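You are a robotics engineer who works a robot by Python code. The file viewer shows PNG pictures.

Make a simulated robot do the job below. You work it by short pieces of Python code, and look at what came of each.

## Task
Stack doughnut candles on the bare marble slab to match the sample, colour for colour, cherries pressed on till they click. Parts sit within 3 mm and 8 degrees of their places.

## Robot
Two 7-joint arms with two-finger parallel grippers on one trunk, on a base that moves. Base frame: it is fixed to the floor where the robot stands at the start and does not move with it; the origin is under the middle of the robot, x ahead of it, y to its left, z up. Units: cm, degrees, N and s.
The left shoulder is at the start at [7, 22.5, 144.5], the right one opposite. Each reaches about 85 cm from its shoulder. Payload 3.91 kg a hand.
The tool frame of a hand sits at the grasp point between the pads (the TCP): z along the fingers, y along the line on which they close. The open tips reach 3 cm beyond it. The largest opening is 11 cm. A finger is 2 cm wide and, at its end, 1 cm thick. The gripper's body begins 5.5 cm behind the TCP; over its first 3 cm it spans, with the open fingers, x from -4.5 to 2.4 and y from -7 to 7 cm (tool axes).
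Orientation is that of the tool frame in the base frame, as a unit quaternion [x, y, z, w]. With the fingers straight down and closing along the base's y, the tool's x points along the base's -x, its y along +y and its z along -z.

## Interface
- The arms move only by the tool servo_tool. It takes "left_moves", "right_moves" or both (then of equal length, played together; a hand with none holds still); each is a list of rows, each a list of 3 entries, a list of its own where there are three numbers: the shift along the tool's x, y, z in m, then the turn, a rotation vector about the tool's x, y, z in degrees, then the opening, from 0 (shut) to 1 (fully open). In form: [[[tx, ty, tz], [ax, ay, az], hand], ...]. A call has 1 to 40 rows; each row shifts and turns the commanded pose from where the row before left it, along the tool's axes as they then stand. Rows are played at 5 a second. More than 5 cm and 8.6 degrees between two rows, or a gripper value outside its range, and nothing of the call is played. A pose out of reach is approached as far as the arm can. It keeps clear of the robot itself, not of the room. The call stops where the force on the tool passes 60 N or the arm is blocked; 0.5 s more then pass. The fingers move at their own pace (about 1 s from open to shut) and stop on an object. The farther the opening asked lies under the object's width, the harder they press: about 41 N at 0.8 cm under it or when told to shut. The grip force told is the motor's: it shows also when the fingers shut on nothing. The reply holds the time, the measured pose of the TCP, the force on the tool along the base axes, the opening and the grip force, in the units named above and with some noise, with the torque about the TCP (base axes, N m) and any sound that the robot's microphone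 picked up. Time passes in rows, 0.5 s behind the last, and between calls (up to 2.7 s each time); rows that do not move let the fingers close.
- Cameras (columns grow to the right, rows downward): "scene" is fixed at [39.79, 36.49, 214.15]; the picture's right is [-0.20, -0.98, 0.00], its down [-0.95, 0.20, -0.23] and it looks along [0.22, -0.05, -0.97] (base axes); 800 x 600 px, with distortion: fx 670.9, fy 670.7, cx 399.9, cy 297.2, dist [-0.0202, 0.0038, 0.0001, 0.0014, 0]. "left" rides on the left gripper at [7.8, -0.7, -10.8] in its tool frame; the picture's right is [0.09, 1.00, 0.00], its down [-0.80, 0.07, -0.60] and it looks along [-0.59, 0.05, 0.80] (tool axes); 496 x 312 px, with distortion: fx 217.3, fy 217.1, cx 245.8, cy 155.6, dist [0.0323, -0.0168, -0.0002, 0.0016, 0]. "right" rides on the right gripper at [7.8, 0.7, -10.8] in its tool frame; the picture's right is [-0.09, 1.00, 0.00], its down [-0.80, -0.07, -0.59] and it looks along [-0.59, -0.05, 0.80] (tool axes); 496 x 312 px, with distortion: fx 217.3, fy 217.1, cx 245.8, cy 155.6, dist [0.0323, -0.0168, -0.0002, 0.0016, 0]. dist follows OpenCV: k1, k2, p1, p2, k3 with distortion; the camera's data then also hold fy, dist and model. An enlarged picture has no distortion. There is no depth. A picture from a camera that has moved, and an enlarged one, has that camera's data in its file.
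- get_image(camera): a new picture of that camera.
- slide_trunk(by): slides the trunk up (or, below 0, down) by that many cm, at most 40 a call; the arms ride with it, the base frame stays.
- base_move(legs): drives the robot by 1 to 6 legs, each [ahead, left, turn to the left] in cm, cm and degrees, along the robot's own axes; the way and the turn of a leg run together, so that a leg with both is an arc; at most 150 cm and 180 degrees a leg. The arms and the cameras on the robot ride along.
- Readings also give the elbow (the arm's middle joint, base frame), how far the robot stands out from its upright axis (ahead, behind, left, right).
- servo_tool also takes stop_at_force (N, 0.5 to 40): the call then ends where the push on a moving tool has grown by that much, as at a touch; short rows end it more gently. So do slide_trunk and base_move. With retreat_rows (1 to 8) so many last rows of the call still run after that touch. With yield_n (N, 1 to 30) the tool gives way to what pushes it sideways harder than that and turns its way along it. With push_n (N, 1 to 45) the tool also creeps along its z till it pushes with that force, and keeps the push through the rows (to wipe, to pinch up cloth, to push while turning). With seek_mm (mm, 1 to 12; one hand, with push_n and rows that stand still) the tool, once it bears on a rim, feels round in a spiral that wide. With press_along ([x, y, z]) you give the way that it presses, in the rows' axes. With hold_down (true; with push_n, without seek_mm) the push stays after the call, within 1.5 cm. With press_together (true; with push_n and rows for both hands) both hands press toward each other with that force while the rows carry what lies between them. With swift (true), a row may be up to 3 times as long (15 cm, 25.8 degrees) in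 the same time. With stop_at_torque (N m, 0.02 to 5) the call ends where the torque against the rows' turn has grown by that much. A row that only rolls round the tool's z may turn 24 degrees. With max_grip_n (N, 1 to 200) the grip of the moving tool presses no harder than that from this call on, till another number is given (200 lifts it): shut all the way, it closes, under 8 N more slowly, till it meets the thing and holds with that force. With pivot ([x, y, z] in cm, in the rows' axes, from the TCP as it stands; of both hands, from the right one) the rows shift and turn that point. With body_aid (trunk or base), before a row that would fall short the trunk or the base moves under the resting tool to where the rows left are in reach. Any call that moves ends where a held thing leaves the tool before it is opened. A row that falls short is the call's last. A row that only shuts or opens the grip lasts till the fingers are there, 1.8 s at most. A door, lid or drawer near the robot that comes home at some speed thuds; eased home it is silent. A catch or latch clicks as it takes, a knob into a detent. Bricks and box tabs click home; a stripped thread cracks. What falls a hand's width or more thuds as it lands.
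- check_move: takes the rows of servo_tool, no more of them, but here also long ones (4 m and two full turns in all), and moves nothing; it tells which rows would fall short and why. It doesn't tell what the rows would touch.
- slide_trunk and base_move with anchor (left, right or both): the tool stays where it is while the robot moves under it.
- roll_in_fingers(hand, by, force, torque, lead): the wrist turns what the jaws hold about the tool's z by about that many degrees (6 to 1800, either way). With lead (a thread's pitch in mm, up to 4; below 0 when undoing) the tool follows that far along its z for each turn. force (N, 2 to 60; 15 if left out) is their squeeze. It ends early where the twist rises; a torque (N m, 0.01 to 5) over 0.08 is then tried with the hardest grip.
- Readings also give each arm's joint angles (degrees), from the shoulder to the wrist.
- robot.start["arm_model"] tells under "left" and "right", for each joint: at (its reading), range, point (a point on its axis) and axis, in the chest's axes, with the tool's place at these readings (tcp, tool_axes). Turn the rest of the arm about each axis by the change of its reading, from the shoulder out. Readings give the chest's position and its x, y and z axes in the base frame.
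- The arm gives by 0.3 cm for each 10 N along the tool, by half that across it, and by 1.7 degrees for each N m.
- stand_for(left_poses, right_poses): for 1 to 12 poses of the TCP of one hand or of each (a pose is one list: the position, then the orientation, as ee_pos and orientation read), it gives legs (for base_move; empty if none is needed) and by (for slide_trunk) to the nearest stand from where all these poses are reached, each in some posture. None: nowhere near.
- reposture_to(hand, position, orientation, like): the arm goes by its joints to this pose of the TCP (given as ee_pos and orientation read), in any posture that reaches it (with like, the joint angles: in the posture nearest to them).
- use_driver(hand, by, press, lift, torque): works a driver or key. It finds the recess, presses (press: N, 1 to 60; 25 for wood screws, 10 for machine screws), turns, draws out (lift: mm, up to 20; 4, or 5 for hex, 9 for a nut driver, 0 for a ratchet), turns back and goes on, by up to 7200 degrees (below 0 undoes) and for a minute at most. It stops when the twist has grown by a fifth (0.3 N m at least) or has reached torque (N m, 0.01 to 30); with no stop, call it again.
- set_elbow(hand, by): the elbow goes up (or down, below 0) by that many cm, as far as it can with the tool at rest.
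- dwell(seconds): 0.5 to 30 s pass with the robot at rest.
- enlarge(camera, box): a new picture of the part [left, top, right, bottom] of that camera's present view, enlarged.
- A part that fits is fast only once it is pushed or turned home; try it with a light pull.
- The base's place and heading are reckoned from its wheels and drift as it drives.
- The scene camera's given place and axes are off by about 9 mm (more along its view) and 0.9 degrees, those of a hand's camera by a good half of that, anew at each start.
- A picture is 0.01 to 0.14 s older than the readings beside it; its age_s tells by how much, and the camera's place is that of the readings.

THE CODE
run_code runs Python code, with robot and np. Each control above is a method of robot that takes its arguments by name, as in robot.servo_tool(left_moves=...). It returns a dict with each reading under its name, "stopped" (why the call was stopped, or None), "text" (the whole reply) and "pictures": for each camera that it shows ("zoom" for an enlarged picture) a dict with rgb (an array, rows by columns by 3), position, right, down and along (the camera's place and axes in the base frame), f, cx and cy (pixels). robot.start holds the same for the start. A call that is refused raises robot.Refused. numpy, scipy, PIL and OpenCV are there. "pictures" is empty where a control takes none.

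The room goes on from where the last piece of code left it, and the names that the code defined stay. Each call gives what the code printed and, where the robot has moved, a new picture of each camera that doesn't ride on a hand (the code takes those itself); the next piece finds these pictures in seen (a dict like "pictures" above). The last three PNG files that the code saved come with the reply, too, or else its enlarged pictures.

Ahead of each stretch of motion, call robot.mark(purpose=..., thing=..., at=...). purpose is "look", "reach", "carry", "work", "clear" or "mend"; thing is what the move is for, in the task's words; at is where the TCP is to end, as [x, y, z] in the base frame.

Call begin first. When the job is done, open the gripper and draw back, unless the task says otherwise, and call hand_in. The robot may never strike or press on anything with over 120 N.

Request:
begin()

```text
The code runs in /workdir/runs/start0.
clock: 0.0
left_ee_pos: [43.23, 56.31, 113.71]
left_orientation: [0.0, 1.0, -0.001, -0.001]
left_force: [0.2, 0.1, -0.8]
left_moment: [-0.01, 0.02, 0.01]
left_width: 10.97
left_gripper_force: 0.0
left_joint angles: [-43.1, 113.6, 13.3, 80.7, -60.4, 21.7, 98.2]
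left_elbow: [16.83, 49.92, 152.11]
right_ee_pos: [41.99, -13.88, 100.9]
right_orientation: [-0.001, 1.0, -0.001, -0.001]
right_force: [-1.1, -0.1, -0.4]
right_moment: [-0.02, -0.01, 0.02]
right_width: 11.0
right_gripper_force: 0.1
right_joint angles: [-3.8, -4.0, -6.5, 105.2, -20.5, -102.5, 26.3]
right_elbow: [6.99, -20.26, 114.57]
trunk travel left (down, up): [-94.0, 0.0]
robot x, y, heading: [0.11, -0.11, 0.1]
stands out: [47.8, 26.5, 63.3, 28.1]
chest position: [0.41, 0.32, 144.49]
chest axes: [[1.0, 0.0, -0.0031], [0.0, 1.0, -0.002], [0.0031, 0.002, 1.0]]
at 0 s; pictures: scene
```

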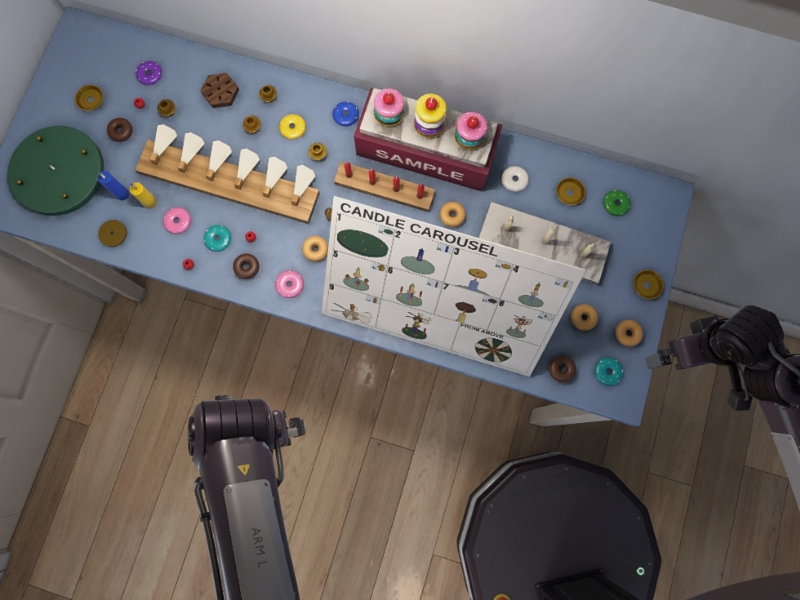

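```python
import cv2, json
from PIL import Image
print(robot.start.keys())
for k,v in robot.start.items():
    if k not in('pictures','text'): print(k,v)
p=robot.start['pictures']['scene']
print({k:v for k,v in p.items() if k!='rgb'})
def save(p,n): Image.fromarray(np.asarray(p['rgb']).astype(np.uint8)).save(n)
Z={}
for n,b in dict(sample=[350,70,510,190],slab=[470,180,630,300],sheet=[310,180,590,390]).items():
    r=robot.enlarge(camera='scene',box=b); Z[n]=r['pictures']['zoom']; save(Z[n],n+'.png')
    print({k:v for k,v in Z[n].items() if k!='rgb'},Z[n]['rgb'].shape)
```

```text
dict_keys(['stopped', 'text', 'clock', 'left_ee_pos', 'left_orientation', 'left_force', 'left_moment', 'left_width', 'left_gripper_force', 'left_joint angles', 'left_elbow', 'right_ee_pos', 'right_orientation', 'right_force', 'right_moment', 'right_width', 'right_gripper_force', 'right_joint angles', 'right_elbow', 'trunk travel left (down, up)', 'robot x, y, heading', 'stands out', 'chest position', 'chest axes', 'pictures', 'arm_model'])
stopped None
clock 0.0
left_ee_pos [43.23, 56.31, 113.71]
left_orientation [0.0, 1.0, -0.001, -0.001]
left_force [0.2, 0.1, -0.8]
left_moment [-0.01, 0.02, 0.01]
left_width 10.97
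left_gripper_force 0.0
left_joint angles [-43.1, 113.6, 13.3, 80.7, -60.4, 21.7, 98.2]
left_elbow [16.83, 49.92, 152.11]
right_ee_pos [41.99, -13.88, 100.9]
right_orientation [-0.001, 1.0, -0.001, -0.001]
right_force [-1.1, -0.1, -0.4]
right_moment [-0.02, -0.01, 0.02]
right_width 11.0
right_gripper_force 0.1
right_joint angles [-3.8, -4.0, -6.5, 105.2, -20.5, -102.5, 26.3]
right_elbow [6.99, -20.26, 114.57]
trunk travel left (down, up) [-94.0, 0.0]
robot x, y, heading [0.11, -0.11, 0.1]
stands out [47.8, 26.5, 63.3, 28.1]
chest position [0.41, 0.32, 144.49]
chest axes [[1.0, 0.0, -0.0031], [0.0, 1.0, -0.002], [0.0031, 0.002, 1.0]]
arm_model {'left': {'at': [-43.14, 113.6, 13.32, 80.71, -60.37, 21.71, 98.2], 'range': [[-66.0, 170.0], [-23.0, 147.0], [-147.0, 147.0], [2.0, 144.0], [-84.0, 84.0], [-115.0, 115.0], [-172.0, 172.0]], 'point': [[6.55, 15.21, 0.07], [6.55, 22.21, 0.08], [9.01, 30.45, 2.74], [16.45, 49.5, 7.91], [42.04, 52.99, -4.3], [42.47, 55.75, -11.26], [42.5, 55.77, -16.76]], 'axis': [[0.0, -1.0, -0.002], [0.7318, 0.0014, -0.6816], [-0.2728, -0.9158, -0.2948], [-0.4392, 0.3912, -0.8087], [-0.131, -0.9185, -0.3731], [-0.9897, 0.143, -0.0046], [-0.005, -0.0027, 1.0]], 'slides': [False, False, False, False, False, False, False], 'tcp': [42.57, 55.81, -30.26], 'tool_axes': [[-1.0, 0.0005, -0.005], [0.0005, 1.0, 0.0027], [0.005, 0.0027, -1.0]]}, 'right': {'at': [-3.8, -3.99, -6.52, 105.2, -20.52, -102.51, 26.31], 'range': [[-66.0, 170.0], [-23.0, 147.0], [-147.0, 147.0], [2.0, 144.0], [-84.0, 84.0], [-115.0, 115.0], [-172.0, 172.0]], 'point': [[6.55, -15.79, 0.01], [6.55, -22.79, -0.01], [5.99, -22.14, -8.96], [6.65, -20.41, -29.98], [34.8, -17.63, -25.99], [41.36, -14.39, -24.33], [41.38, -14.38, -29.83]], 'axis': [[0.0, -1.0, -0.002], [-0.998, -0.0001, 0.0632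], [-0.063, 0.0717, -0.9954], [0.1089, -0.991, -0.0782], [0.1992, 0.0989, -0.975], [0.4433, -0.8964, -0.0003], [0.0051, 0.0029, -1.0]], 'slides': [False, False, False, False, False, False, False], 'tcp': [41.45, -14.34, -43.33], 'tool_axes': [[-1.0, 0.0, -0.0051], [0.0, 1.0, 0.0029], [0.0051, 0.0029, -1.0]]}}
{'position': array([ 39.79,  36.49, 214.15]), 'right': array([-0.2043, -0.9789,  0.    ]), 'down': array([-0.953 ,  0.1989, -0.2285]), 'along': array([ 0.2237, -0.0467, -0.9735]), 'f': 670.9, 'cx': 399.9, 'cy': 297.2, 'fy': 670.7, 'dist': array([-0.0202,  0.0038,  0.0001,  0.0014,  0.    ]), 'model': 'radial', 'age_s': 0.052}
{'position': array([ 39.79,  36.49, 214.15]), 'right': array([-0.2043, -0.9789,  0.    ]), 'down': array([-0.953 ,  0.1989, -0.2285]), 'along': array([ 0.2237, -0.0467, -0.9735]), 'f': 3345.0, 'cx': 250.1, 'cy': 1136.4, 'age_s': 0.052} (602, 800, 3)
{'position': array([ 39.79,  36.49, 214.15]), 'right': array([-0.2043, -0.9789,  0.    ]), 'down': array([-0.953 ,  0.1989, -0.2285]), 'along': array([ 0.2237, -0.0467, -0.9735]), 'f': 3346.7, 'cx': -349.5, 'cy': 586.7, 'age_s': 0.052} (602, 800, 3)
{'position': array([ 39.79,  36.49, 214.15]), 'right': array([-0.2043, -0.9789,  0.    ]), 'down': array([-0.953 ,  0.1989, -0.2285]), 'along': array([ 0.2237, -0.0467, -0.9735]), 'f': 1914.4, 'cx': 256.9, 'cy': 335.6, 'age_s': 0.052} (602, 800, 3)
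at 0 s; pictures: sample.png, slab.png, sheet.png
```

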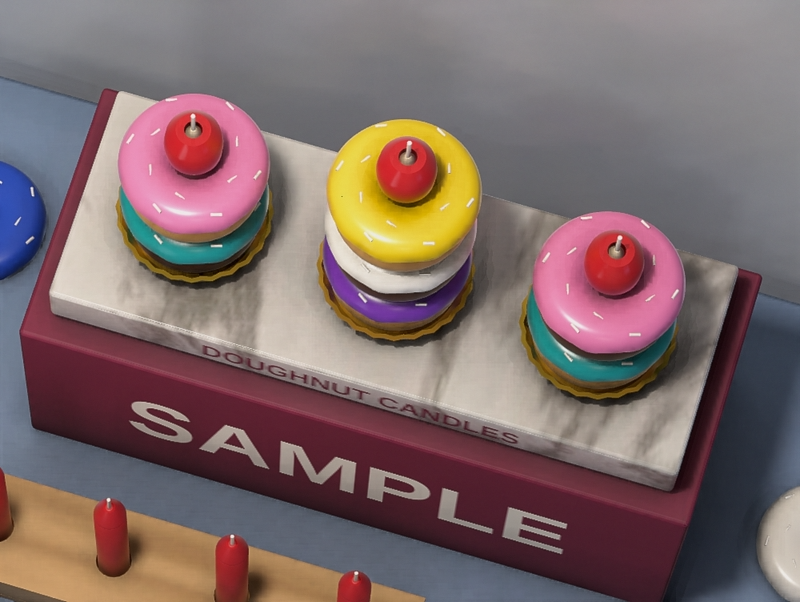

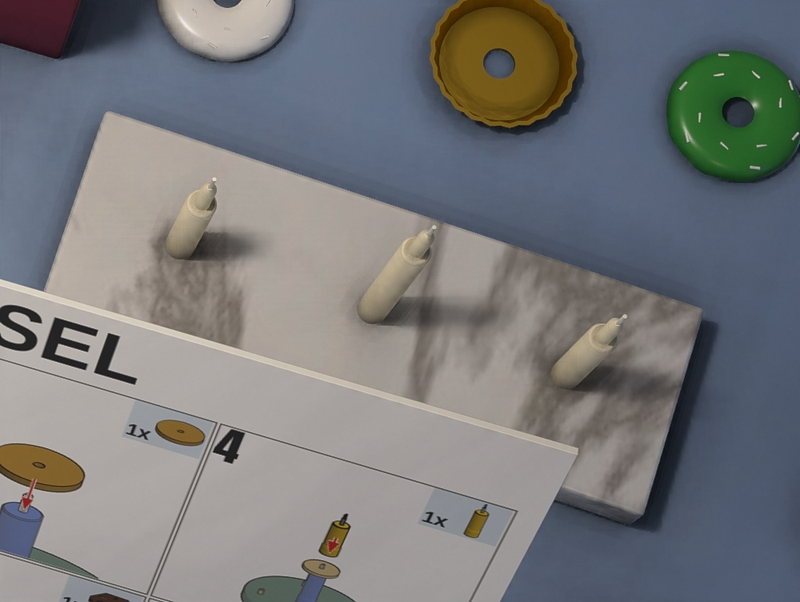

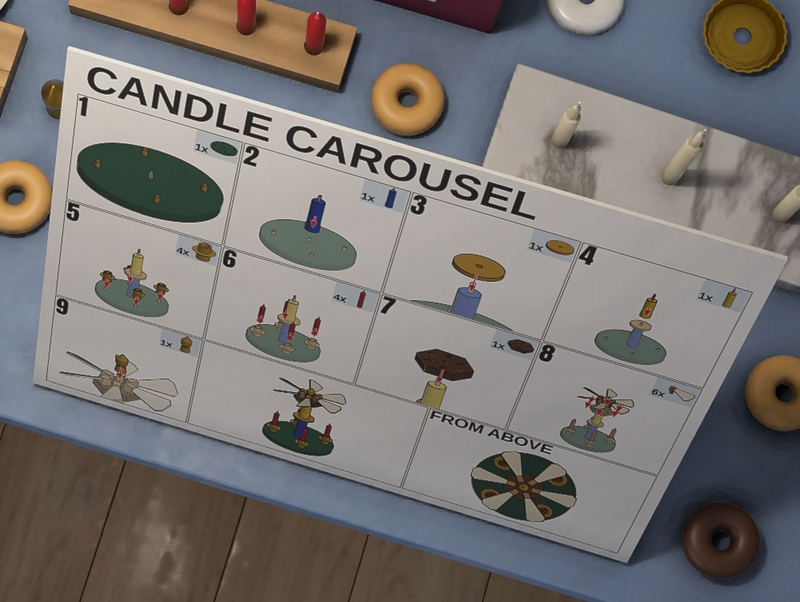

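```python
for n,b in dict(s1=[360,80,420,135],s2=[400,85,460,145],s3=[442,103,502,158]).items():
    r=robot.enlarge(camera='scene',box=b); Z[n]=r['pictures']['zoom']; save(Z[n],n+'.png')
    print(Z[n]['rgb'].shape)
```

```text
(602, 800, 3)
(602, 800, 3)
(602, 800, 3)
at 0 s; pictures: s1.png, s2.png, s3.png
```

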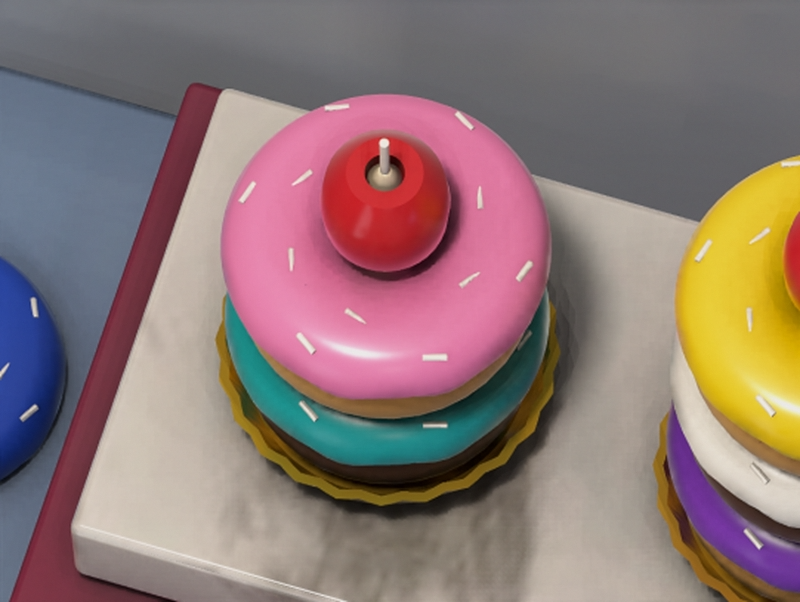

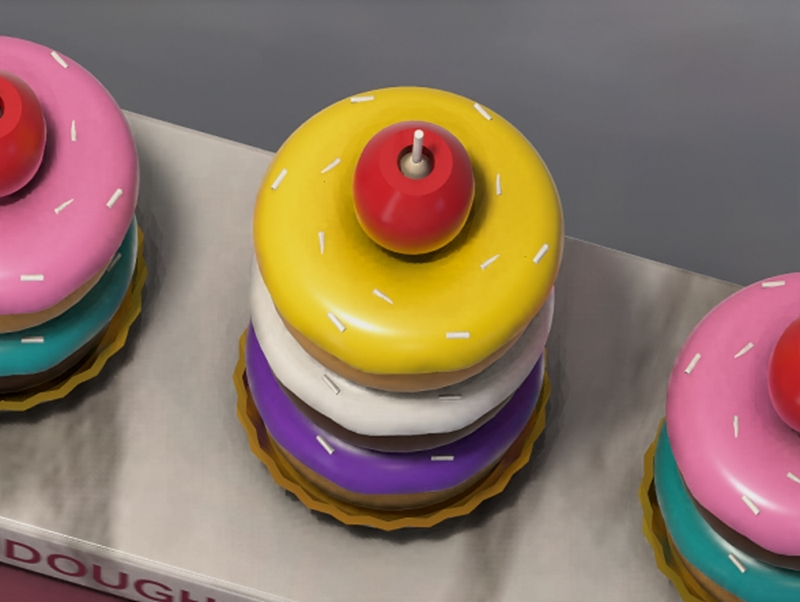

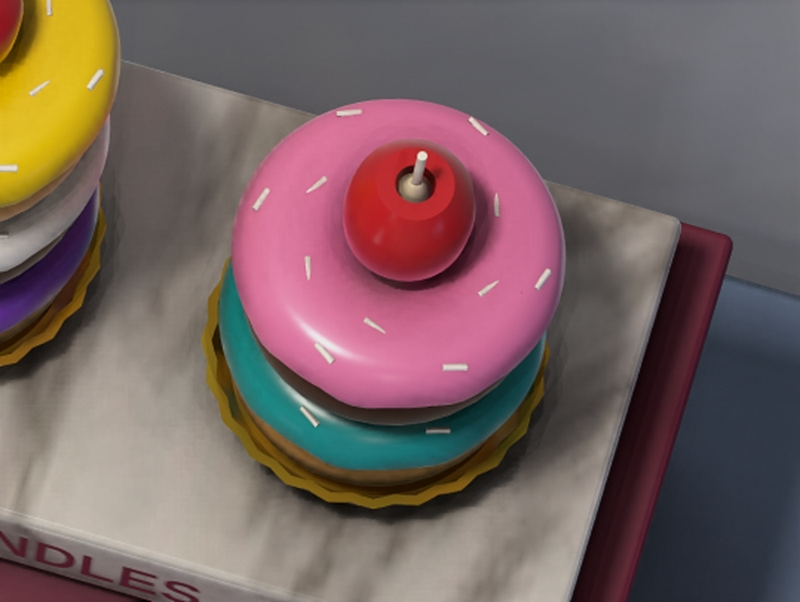

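```python
for n,b in dict(a=[60,45,260,195],b=[150,190,350,320],c=[530,160,700,400]).items():
    r=robot.enlarge(camera='scene',box=b); Z[n]=r['pictures']['zoom']; save(Z[n],n+'.png')
    print(Z[n]['rgb'].shape)
```

```text
(602, 800, 3)
(602, 800, 3)
(602, 800, 3)
at 0 s; pictures: a.png, b.png, c.png
```

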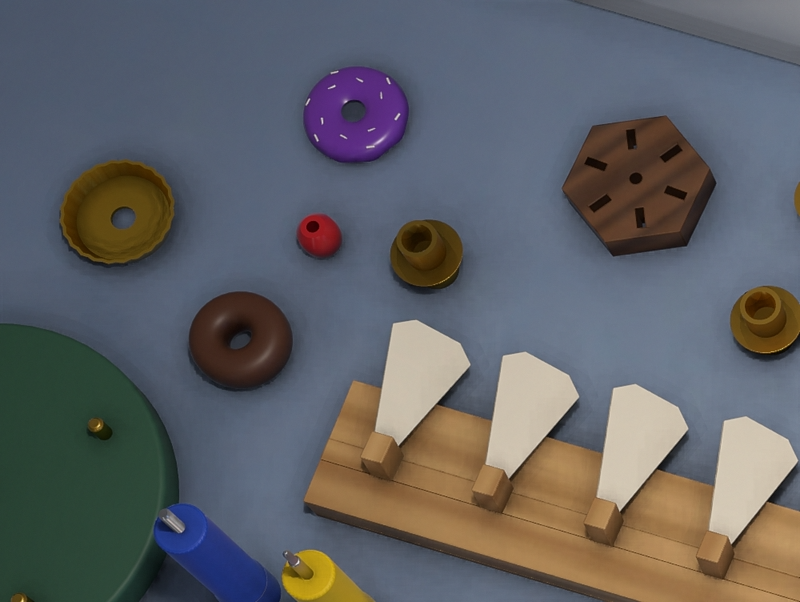

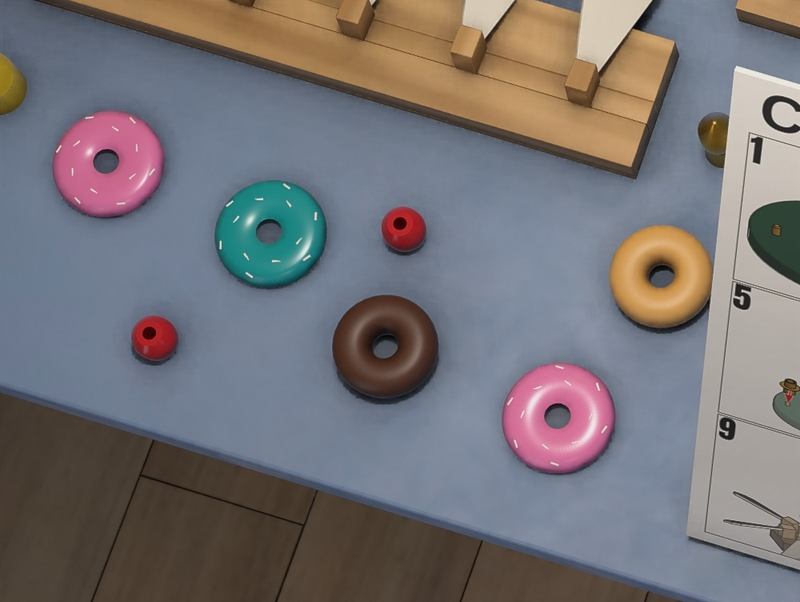

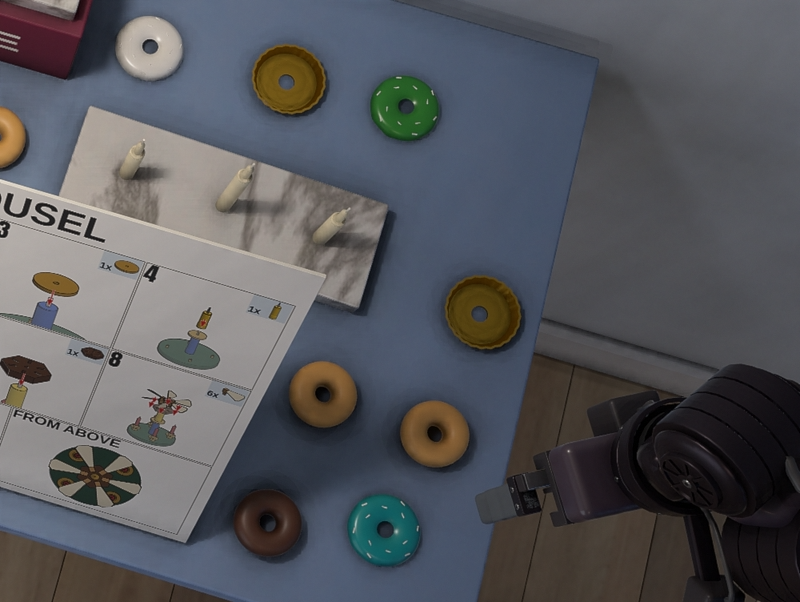

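```python
H={}
for c in ('left','right'):
    r=robot.get_image(camera=c); H[c]=r['pictures'][c]; 
    Image.fromarray(H[c]['rgb']).resize((1488,936),Image.LANCZOS).save(c+'.png')
    print({k:v for k,v in H[c].items() if k!='rgb'})
r=robot.enlarge(camera='scene',box=[230,60,430,230]); Z['d']=r['pictures']['zoom']; save(Z['d'],'d.png')
```

```text
{'position': array([ 35.45,  55.46, 124.59]), 'right': array([-8.900e-02,  9.961e-01, -8.000e-04]), 'down': array([0.8017, 0.072 , 0.5933]), 'along': array([ 0.591 ,  0.0522, -0.8049]), 'f': 217.3, 'cx': 245.8, 'cy': 155.6, 'fy': 217.1, 'dist': array([ 0.0323, -0.0168, -0.0002,  0.0016,  0.    ]), 'model': 'radial', 'age_s': 0.037}
{'position': array([ 34.25, -13.32, 111.79]), 'right': array([ 0.0887,  0.996 , -0.0011]), 'down': array([ 0.8023, -0.0708,  0.5927]), 'along': array([ 0.5904, -0.0535, -0.8054]), 'f': 217.3, 'cx': 245.8, 'cy': 155.6, 'fy': 217.1, 'dist': array([ 0.0323, -0.0168, -0.0002,  0.0016,  0.    ]), 'model': 'radial', 'age_s': 0.024}
at 0 s; pictures: left.png, right.png, d.png
```

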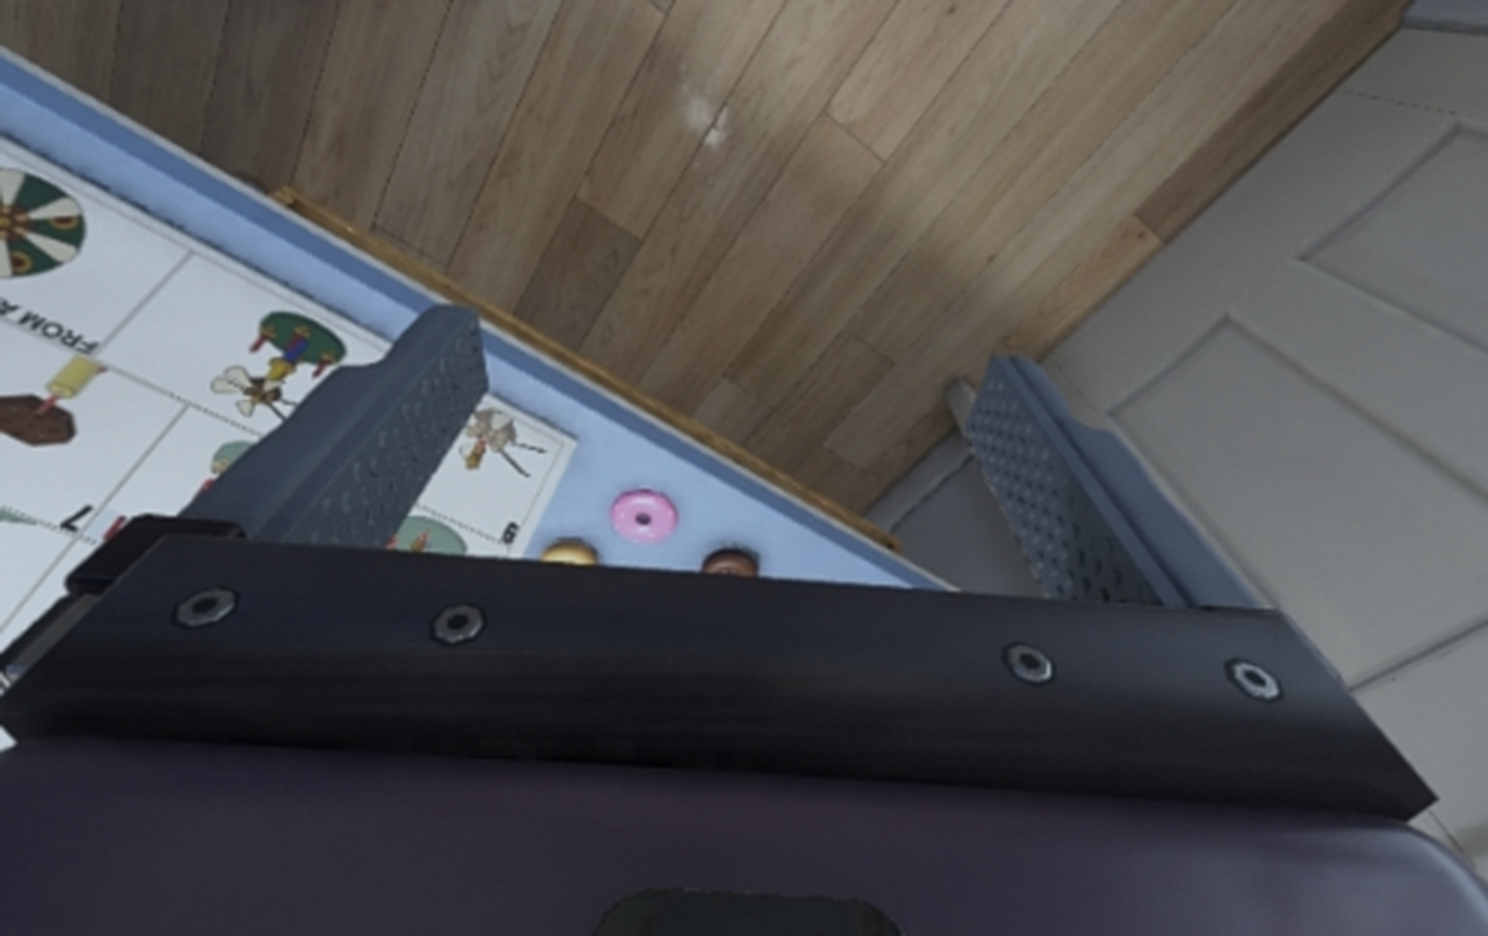

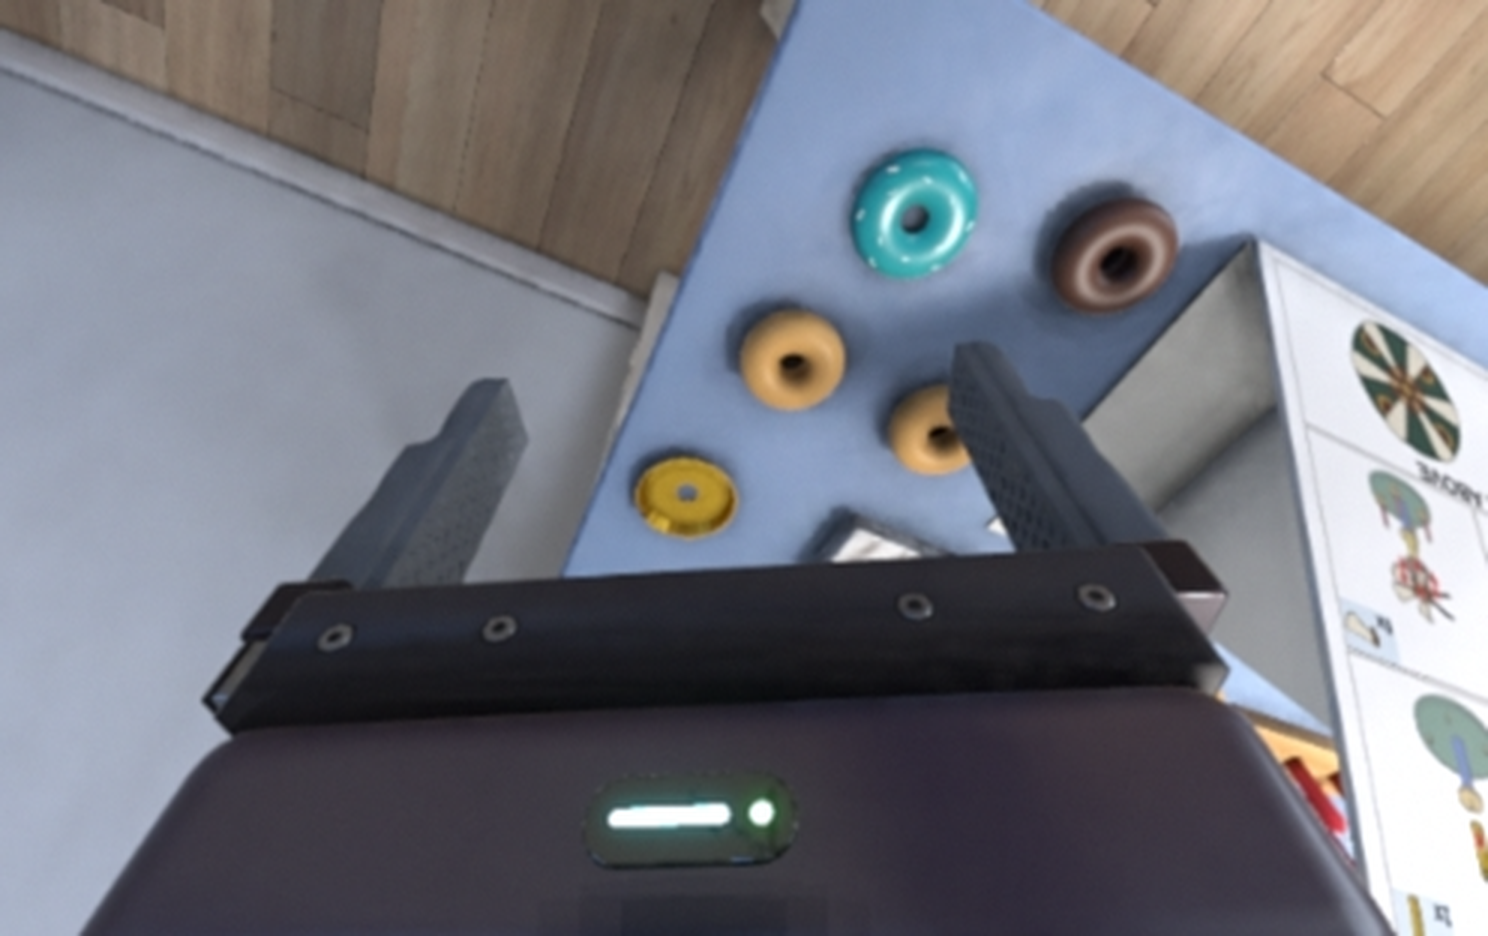

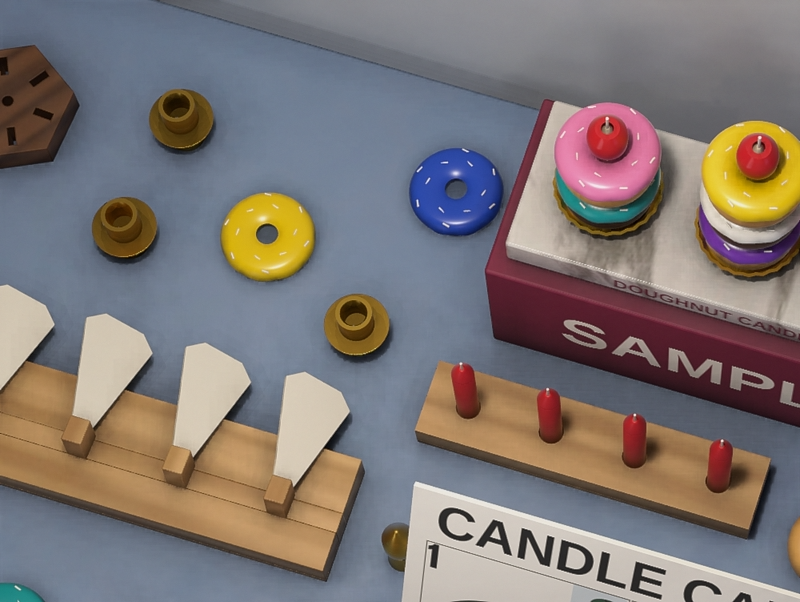

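```python
from scipy.spatial.transform import Rotation as Rot
from scipy.optimize import least_squares
def camR(p): return np.array([p['right'],p['down'],p['along']],float).T
def ray(p,uv):
    uv=np.asarray(uv,float).reshape(-1,2)
    K=np.array([[p['f'],0,p['cx']],[0,p.get('fy',p['f']),p['cy']],[0,0,1]])
    d=np.asarray(p.get('dist',np.zeros(5)),float)
    n=cv2.undistortPoints(uv.reshape(-1,1,2),K,d).reshape(-1,2)
    v=np.c_[n,np.ones(len(n))]@camR(p).T
    v/=np.linalg.norm(v,axis=1,keepdims=True)
    return v
def onz(p,uv,z):
    v=ray(p,uv); o=np.asarray(p['position'],float)
    return (o+v*((z-o[2])/v[:,2:3])).squeeze()
def proj(p,X):
    X=np.asarray(X,float).reshape(-1,3)
    c=(X-p['position'])@camR(p)
    K=np.array([[p['f'],0,p['cx']],[0,p.get('fy',p['f']),p['cy']],[0,0,1]])
    d=np.asarray(p.get('dist',np.zeros(5)),float)
    return cv2.projectPoints(c,np.zeros(3),np.zeros(3),K,d)[0].reshape(-1,2).squeeze()
def tri(obs):
    A=np.zeros((3,3));b=np.zeros(3)
    for p,uv in obs:
        v=ray(p,uv)[0];M=np.eye(3)-np.outer(v,v);A+=M;b+=M@p['position']
    X=np.linalg.solve(A,b)
    return X,[round(float(np.linalg.norm(np.cross(X-p['position'],ray(p,uv)[0]))),2) for p,uv in obs]
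np.set_printoptions(precision=2,suppress=True,linewidth=160)
S0=robot.start['pictures']['scene']
up=lambda x,y:((x+.5)/3-.5,(y+.5)/3-.5)
for n,a,b in [('teal',(385,529),(915,217)),('choc',(267,522),(1119,262)),('pl',(435,432),(793,364)),('pl2',(323,394),(940,436)),('cup',(479,313),(687,493))]:
    print(n,tri([(Z['c'],a),(H['right'],up(*b))]))
print('pink',tri([(Z['b'],(557,416)),(H['left'],up(643,519))]))
print('sheet corner R',tri([(Z['c'],(190,541)),(H['right'],up(1254,238))]))
print('sheet corner L',tri([(Z['b'],(688,537)),(H['left'],up(578,437))]))
```

```text
teal (array([45.32, -6.76, 80.84]), [1.93, 1.93])
choc (array([47.78,  2.47, 82.01]), [1.8, 1.8])
pl (array([ 52.75, -12.97,  79.19]), [1.75, 1.75])
pl2 (array([57.47, -4.6 , 80.52]), [1.66, 1.66])
cup (array([ 62.83, -20.57,  76.5 ]), [1.29, 1.29])
pink (array([78.55, 51.07, 76.42]), [1.34, 1.34])
sheet corner R (array([47.51,  8.58, 81.51]), [1.86, 1.86])
sheet corner L (array([70.34, 45.28, 75.74]), [1.72, 1.72])
at 0 s; pictures: none, as the robot has not moved
```

```python
zt=77
rough=dict(cupL=(89,97),purple=(148,72),cherryA=(139,103),chocA=(119,129),pinkA=(176,220),tealA=(216,237),cherryB=(250,236),cherryC=(188,264),chocB=(246,266),pinkB=(289,284),plainA=(315,248),yellow=(292,126),blue=(345,113),plainB=(452,214),white=(515,179),cupM=(570,191),green=(617,202),cupR=(648,285),plainC=(584,317),plainD=(628,332),chocC=(562,368),tealB=(609,371),
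 T_nr=(640,425),T_fr=(693,183),T_fl=(66,8),T_nl=(0,229),peg1=(506,228),peg2=(545,241),peg3=(583,254),slab_fl=(491,203),slab_fr=(611,242),slab_nr=(598,283),sheet_bl=(322,314),sheet_br=(530,376))
for k,v in rough.items(): print(k,onz(S0,v,zt))
for z in (85,90,95,100,105): print(z,onz(S0,(334,196),z),onz(S0,(585,269),z))
```

```text
cupL [131.61  89.67  77.  ]
purple [135.11  75.7   77.  ]
cherryA [127.68  78.62  77.  ]
chocA [122.19  83.77  77.  ]
pinkA [98.04 73.9  77.  ]
tealA [92.41 65.92 77.  ]
cherryB [91.13 58.71 77.  ]
cherryC [87.65 72.65 77.  ]
chocB [84.67 60.57 77.  ]
pinkB [78.9  52.26 77.  ]
plainA [85.6  45.48 77.  ]
yellow [114.81  45.53  77.  ]
blue [115.5   33.32  77.  ]
plainB [87.11 15.1  77.  ]
white [92.22 -0.22 77.  ]
cupM [ 87.05 -11.3   77.  ]
green [ 82.5  -20.65  77.  ]
cupR [ 63.2  -21.91  77.  ]
plainC [59.3  -6.82 77.  ]
plainD [ 54.36 -14.94  77.  ]
chocC [49.92  0.43 77.  ]
tealB [47.34 -8.85 77.  ]
T_nr [ 35.54 -12.    77.  ]
T_fr [ 83.38 -38.27  77.  ]
T_fl [156.15  92.87  77.  ]
T_nl [103.95 111.85  77.  ]
peg1 [81.62  4.43 77.  ]
peg2 [77.07 -3.05 77.  ]
peg3 [ 72.6  -10.26  77.  ]
slab_fl [87.85  6.25 77.  ]
slab_fr [ 73.97 -16.86  77.  ]
slab_nr [ 65.78 -11.67  77.  ]
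sheet_bl [71.1  46.58 77.  ]
sheet_br [49.67  7.26 77.  ]
85 [93.12 39.18 85.  ] [67.58 -7.09 85.  ]
90 [91.05 39.07 90.  ] [66.51 -5.4  90.  ]
95 [88.99 38.97 95.  ] [65.43 -3.72 95.  ]
100 [ 86.93  38.87 100.  ] [ 64.35  -2.03 100.  ]
105 [ 84.86  38.76 105.  ] [ 63.28  -0.34 105.  ]
at 0 s; pictures: none, as the robot has not moved
```

```python
r=robot.enlarge(camera='left',box=[60,30,360,220]); Z['l1']=r['pictures']['zoom']; save(Z['l1'],'l1.png')
r=robot.enlarge(camera='right',box=[300,50,496,312]); Z['r1']=r['pictures']['zoom']; save(Z['r1'],'r1.png')
r=robot.enlarge(camera='scene',box=[400,300,800,600]); Z['e']=r['pictures']['zoom']; save(Z['e'],'e.png')
```

```text
at 0 s; pictures: l1.png, r1.png, e.png
```

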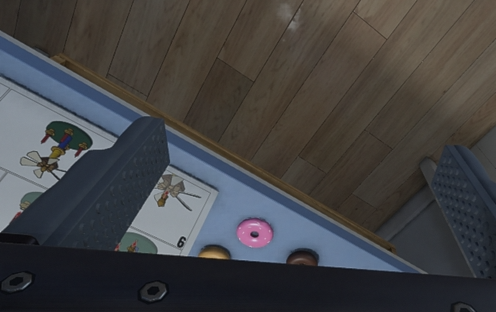

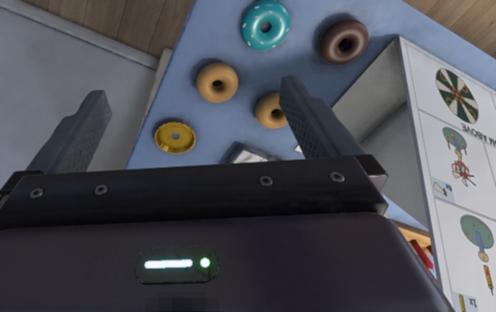

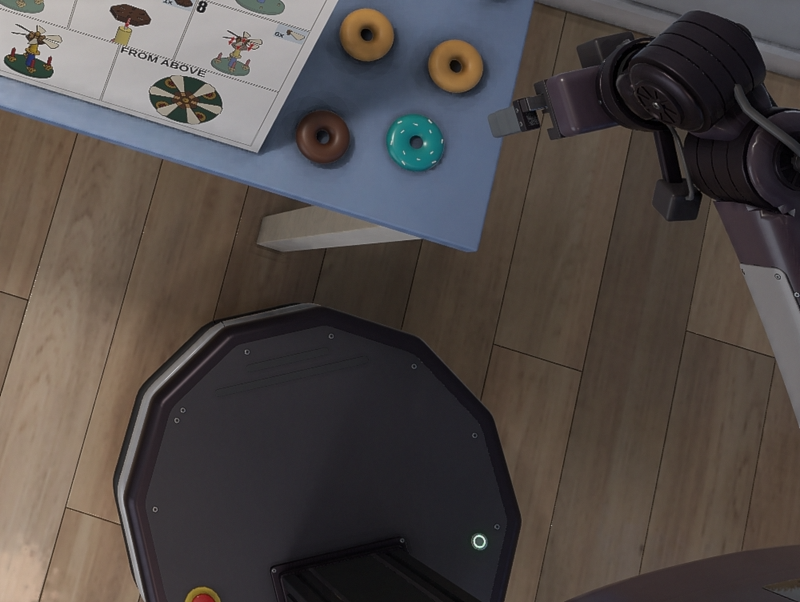

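```python
O=onz(S0,(640,425),77)[:2]; L=onz(S0,(0,229),77)[:2]
vv=(L-O)/np.linalg.norm(L-O); uu=np.array([vv[1],-vv[0]]); print(O,uu,vv,np.degrees(np.arctan2(uu[1],uu[0])))
def T(X): X=np.asarray(X); return np.r_[(X[:2]-O)@uu,(X[:2]-O)@vv,X[2:]]
for k,v in rough.items(): print(k,T(onz(S0,v,zt)))
for z in (0,20,30,40):
    print(z,'col',onz(Z['e'],(275,569),z),onz(Z['e'],(403,540),z),'base',onz(Z['e'],(315,305),z),onz(Z['e'],(115,490),z),onz(Z['e'],(520,520),z))
print('leg',T(onz(Z['e'],(258,243),0)),T(onz(Z['e'],(263,217),0)),T(onz(Z['e'],(280,251),0)))
print('legL',T(onz(S0,(146,291),0)),T(onz(S0,(140,302),0)))
for z in (0,15,30,50): print('strip',z,T(onz(H['left'],up(285,188),z)),T(onz(H['left'],up(900,545),z)))
print('wall L',T(onz(S0,(62,400),0)),T(onz(S0,(0,555),0)),T(onz(S0,(110,300),0)))
print('wall back',T(onz(S0,(700,310),0)),T(onz(H['right'],up(0,70),0)),T(onz(H['right'],up(640,330),0)))
print('sheet',T(onz(S0,(334,196),104.5)),T(onz(S0,(585,269),104.5)))
print('foot',T(onz(H['right'],up(1254,240),77)),T(onz(H['right'],up(1085,412),77)),T(onz(H['right'],up(1275,405),77)),T(onz(H['right'],up(1160,510),77)), T(onz(H['right'],up(1225,650),77)))
```

```text
[ 35.54 -12.  ] [ 0.88 -0.48] [0.48 0.88] -28.914735580494337
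cupL [ 34.93 135.44  77.  ]
purple [ 44.75 124.9   77.  ]
cherryA [ 36.84 123.87  77.  ]
chocA [ 29.54 125.72  77.  ]
pinkA [ 13.17 105.4   77.  ]
tealA [12.1 95.7 77. ]
cherryB [14.47 88.76 77.  ]
cherryC [ 4.69 99.29 77.  ]
chocB [ 7.92 87.27 77.  ]
pinkB [ 6.88 77.21 77.  ]
plainA [16.03 74.51 77.  ]
yellow [41.57 88.68 77.  ]
blue [48.08 78.33 77.  ]
plainB [32.03 48.65 77.  ]
white [43.91 37.71 77.  ]
cupM [44.74 25.52 77.  ]
green [45.29 15.12 77.  ]
cupR [29.   4.7 77. ]
plainC [18.3  16.02 77.  ]
plainD [17.89  6.52 77.  ]
chocC [ 6.57 17.83 77.  ]
tealB [ 8.81  8.46 77.  ]
T_nr [ 0.  0. 77.]
T_fr [54.58  0.14 77.  ]
T_fl [ 54.87 150.1   77.  ]
T_nl [ -0.   141.48  77.  ]
peg1 [32.39 36.66 77.  ]
peg2 [32.02 27.91 77.  ]
peg3 [31.6  19.44 77.  ]
slab_fl [36.96 41.26 77.  ]
slab_fr [35.99 14.32 77.  ]
slab_nr [26.31 14.91 77.  ]
sheet_bl [ 2.8  68.47 77.  ]
sheet_br [ 3.05 23.69 77.  ]
0 col [-6.03  3.93  0.  ] [ -6.02 -15.98   0.  ] base [ 30.07 -11.87   0.  ] [ 9.78 24.92  0.  ] [ -6.9  -34.06   0.  ]
20 col [-1.75  6.97 20.  ] [ -1.74 -11.08  20.  ] base [30.98 -7.35 20.  ] [12.59 26.   20.  ] [ -2.54 -27.48  20.  ]
30 col [ 0.39  8.49 30.  ] [ 0.4  -8.63 30.  ] base [31.43 -5.09 30.  ] [13.99 26.54 30.  ] [ -0.36 -24.18  30.  ]
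40 col [ 2.53 10.01 40.  ] [ 2.53 -6.18 40.  ] base [31.89 -2.83 40.  ] [15.39 27.08 40.  ] [  1.82 -20.89  40.  ]
leg [1.78 8.41 0.  ] [5.95 8.68 0.  ] [1.59 4.77 0.  ]
legL [  5.65 140.     0.  ] [  1.6 140.5   0. ]
strip 0 [37.4   8.23 -0.  ] [ 40.65 158.92   0.  ]
strip 15 [28.96 14.34 15.  ] [ 31.82 146.89  15.  ]
strip 30 [20.52 20.46 30.  ] [ 22.99 134.86  30.  ]
strip 50 [ 9.27 28.61 50.  ] [ 11.22 118.82  50.  ]
wall L [-35.56 152.35   0.  ] [-84.4  151.85   0.  ] [ -0.7  150.27   0.  ]
wall back [ 53.11 -35.77   0.  ] [ 52.47 -97.17  -0.  ] [53.34  2.04  0.  ]
sheet [ 18.8   68.39 104.5 ] [ 18.82  23.52 104.5 ]
foot [-1.32 27.04 77.  ] [10.38 26.35 77.  ] [ 5.41 36.44 77.  ] [14.55 36.41 77.  ] [23.81 52.32 77.  ]
at 0 s; pictures: none, as the robot has not moved
```

```python
AM=robot.start['arm_model']
def fk(hand,q):
    m=AM[hand]; R=np.eye(3); t=np.zeros(3); P=[];A=[]
    for i in range(7):
        p=np.array(m['point'][i]);a=np.array(m['axis'][i]);a=a/np.linalg.norm(a)
        P.append(R@p+t);A.append(R@a)
        Ri=Rot.from_rotvec(a*np.radians(q[i]-m['at'][i])).as_matrix()
        t=R@(p-Ri@p)+t; R=R@Ri
    return R@np.array(m['tcp'])+t, R@np.array(m['tool_axes']).T, np.array(P),np.array(A)
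for h in AM:
    x,R,P,A=fk(h,np.zeros(7)); print(h,x);print(R);print(P);print(A)
r=robot.stand_for(right_poses=[[77,-3,82,0,1,0,0],[87,-11,80,0,1,0,0]]); print(r['text'])
r=robot.check_move(right_moves=[[[-0.1,0.0,0.0],[0,0,0],1],[[-0.2,0.0,0.0],[0,0,0],1]]); print(r['text']); print(r.keys())
```

```text
left [  6.81  22.39 -84.92]
[[-1.  0.  0.]
 [ 0.  1.  0.]
 [-0.  0. -1.]]
[[  6.55  15.21   0.07]
 [  6.55  22.21   0.08]
 [  6.58  22.24  -8.92]
 [  8.64  22.27 -29.91]
 [  6.73  22.33 -58.42]
 [  6.75  22.34 -65.92]
 [  6.76  22.36 -71.42]]
[[ 0. -1. -0.]
 [ 1.  0.  0.]
 [-0. -0.  1.]
 [-0. -1. -0.]
 [ 1.  0.  0.]
 [ 0. -1. -0.]
 [-0. -0.  1.]]
right [  6.8  -22.62 -85.01]
[[-1.  0.  0.]
 [ 0.  1.  0.]
 [-0.  0. -1.]]
[[  6.55 -15.79   0.01]
 [  6.55 -22.79  -0.01]
 [  6.58 -22.77  -9.  ]
 [  8.65 -22.72 -30.  ]
 [  6.74 -22.66 -58.5 ]
 [  6.76 -22.65 -66.01]
 [  6.76 -22.64 -71.51]]
[[ 0. -1. -0.]
 [-1.  0. -0.]
 [ 0.  0. -1.]
 [-0. -1. -0.]
 [-1.  0. -0.]
 [-0. -1. -0.]
 [ 0.  0. -1.]]
legs: [[45.0, 22.5, 0.0]]
by: -10.0
right hand would fall short: row 2 (row 2: the arm is stretched; short by 4.4 cm and 0.0 degrees; the last pose is in reach with the trunk moved by -15.0 cm; with body_aid the robot looks for a place from which the rows are in reach)
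dict_keys(['stopped', 'text', 'right hand would fall short', 'pictures'])
at 0 s; pictures: scene
```

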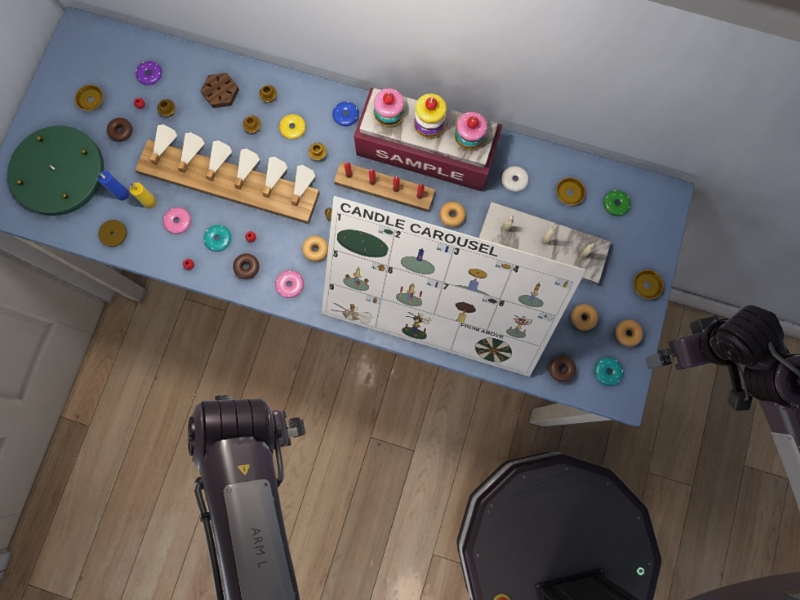

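```python
def zoom(cam,box,name=None,scale=1):
    p=robot.enlarge(camera=cam,box=[int(round(b)) for b in box])['pictures']['zoom']
    if name:
        Z[name]=p; im=Image.fromarray(p['rgb'])
        if scale!=1: im=im.resize((im.width*scale,im.height*scale),Image.LANCZOS)
        im.save(name+'.png')
    return p
# top-down maps of floor from the scene and hand cameras
def ortho(p,z,xr,yr,res):
    xs=np.arange(xr[1],xr[0],-res); ys=np.arange(yr[1],yr[0],-res)
    X,Y=np.meshgrid(xs,ys,indexing='ij')
    P=np.c_[X.ravel(),Y.ravel(),np.full(X.size,z)]
    c=(P-p['position'])@camR(p)
    n=c[:,:2]/np.maximum(c[:,2:],1e-3); r2=(n**2).sum(1)
    d=p.get('dist',np.zeros(5)); f=1+d[0]*r2+d[1]*r2**2
    xd=n[:,0]*f+2*d[2]*n[:,0]*n[:,1]+d[3]*(r2+2*n[:,0]**2); yd=n[:,1]*f+d[2]*(r2+2*n[:,1]**2)+2*d[3]*n[:,0]*n[:,1]
    U=xd*p['f']+p['cx']; V=yd*p.get('fy',p['f'])+p['cy']; U[r2>3]=-9
    return cv2.remap(p['rgb'],U.reshape(X.shape).astype(np.float32),V.reshape(X.shape).astype(np.float32),cv2.INTER_CUBIC)
a=ortho(S0,0,(-10,140),(-60,160),0.25); b=ortho(H['left'],0,(-10,140),(-60,160),0.25); c=ortho(H['right'],0,(-10,140),(-60,160),0.25)
for n,im in (('fa',a),('fb',b),('fc',c)): Image.fromarray(np.clip(im*1.6,0,255).astype(np.uint8)).save(n+'.png')
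```

```text
at 0 s; pictures: fa.png, fb.png, fc.png
```

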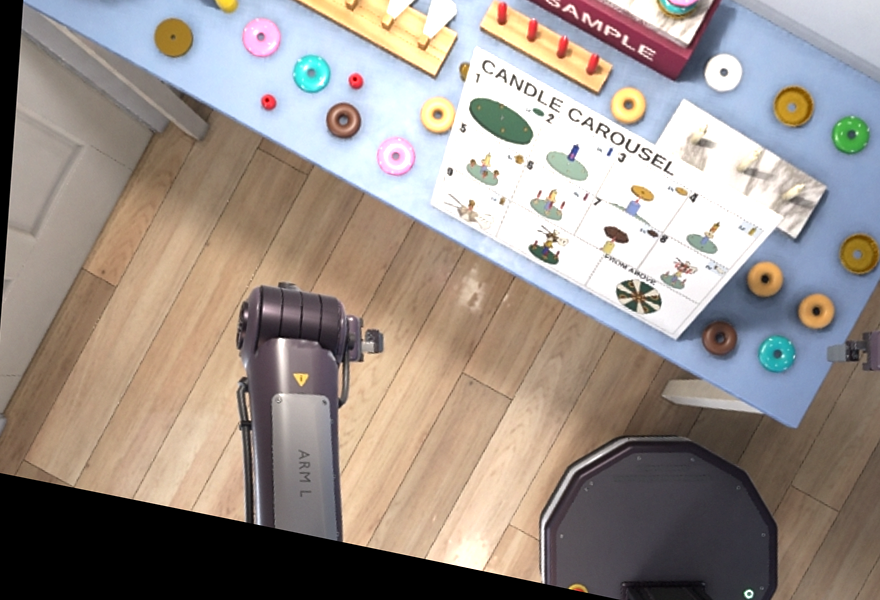

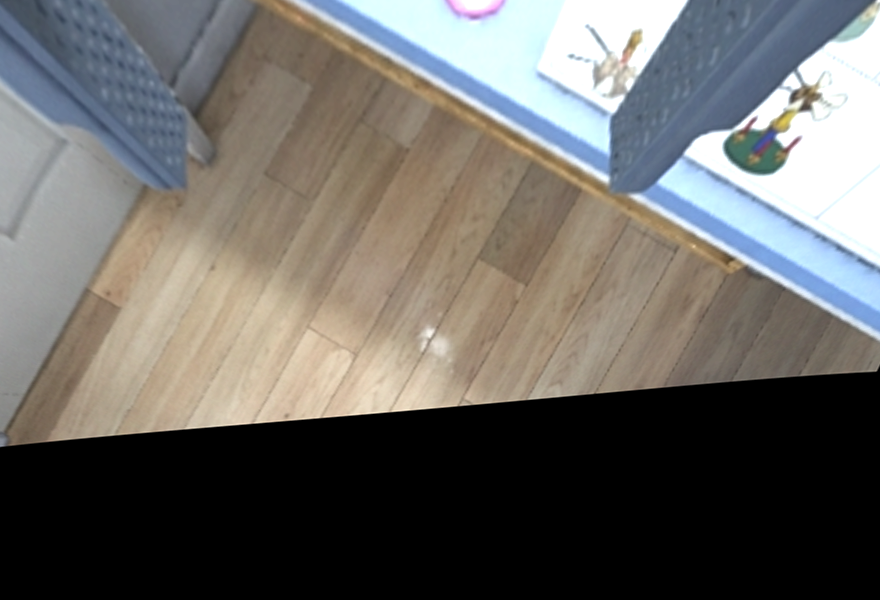

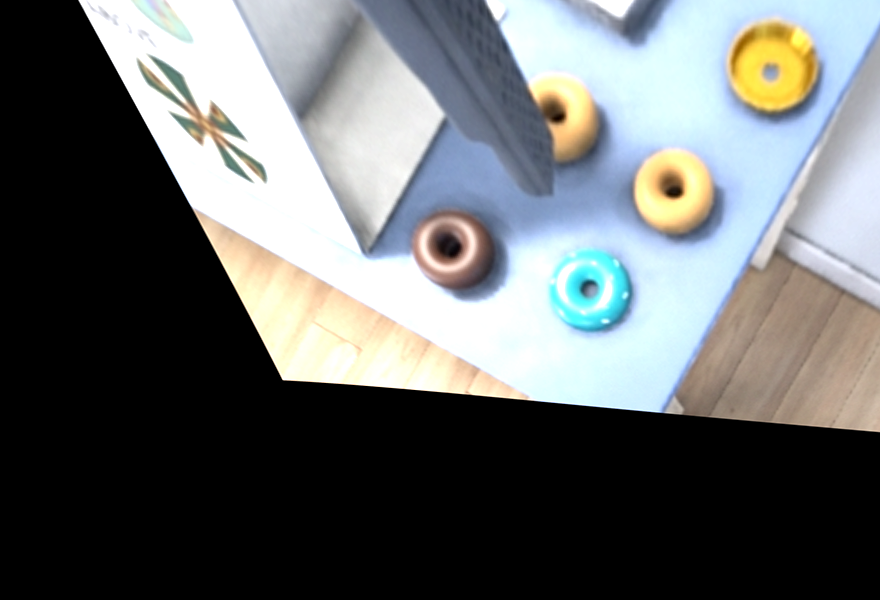

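```python
zoom('right',[140,115,200,160],'rf1',2); zoom('right',[295,105,355,150],'rf2',2)
zoom('scene',[630,330,710,390],'rf3')
for n in ('rf1','rf2','rf3'): print({k:v for k,v in Z[n].items() if k!='rgb'})
```

```text
{'position': array([ 34.25, -13.32, 111.79]), 'right': array([ 0.09,  1.  , -0.  ]), 'down': array([ 0.8 , -0.07,  0.59]), 'along': array([ 0.59, -0.05, -0.81]), 'f': 1506.3, 'cx': 771.6, 'cy': 280.8, 'age_s': 0.024}
{'position': array([ 34.25, -13.32, 111.79]), 'right': array([ 0.09,  1.  , -0.  ]), 'down': array([ 0.8 , -0.07,  0.59]), 'along': array([ 0.59, -0.05, -0.81]), 'f': 1509.0, 'cx': -297.7, 'cy': 350.0, 'age_s': 0.024}
{'position': array([ 39.79,  36.49, 214.15]), 'right': array([-0.2 , -0.98,  0.  ]), 'down': array([-0.95,  0.2 , -0.23]), 'along': array([ 0.22, -0.05, -0.97]), 'f': 6666.3, 'cx': -2288.8, 'cy': -325.1, 'age_s': 0.052}
at 0 s; pictures: rf1.png, rf2.png, rf3.png
```

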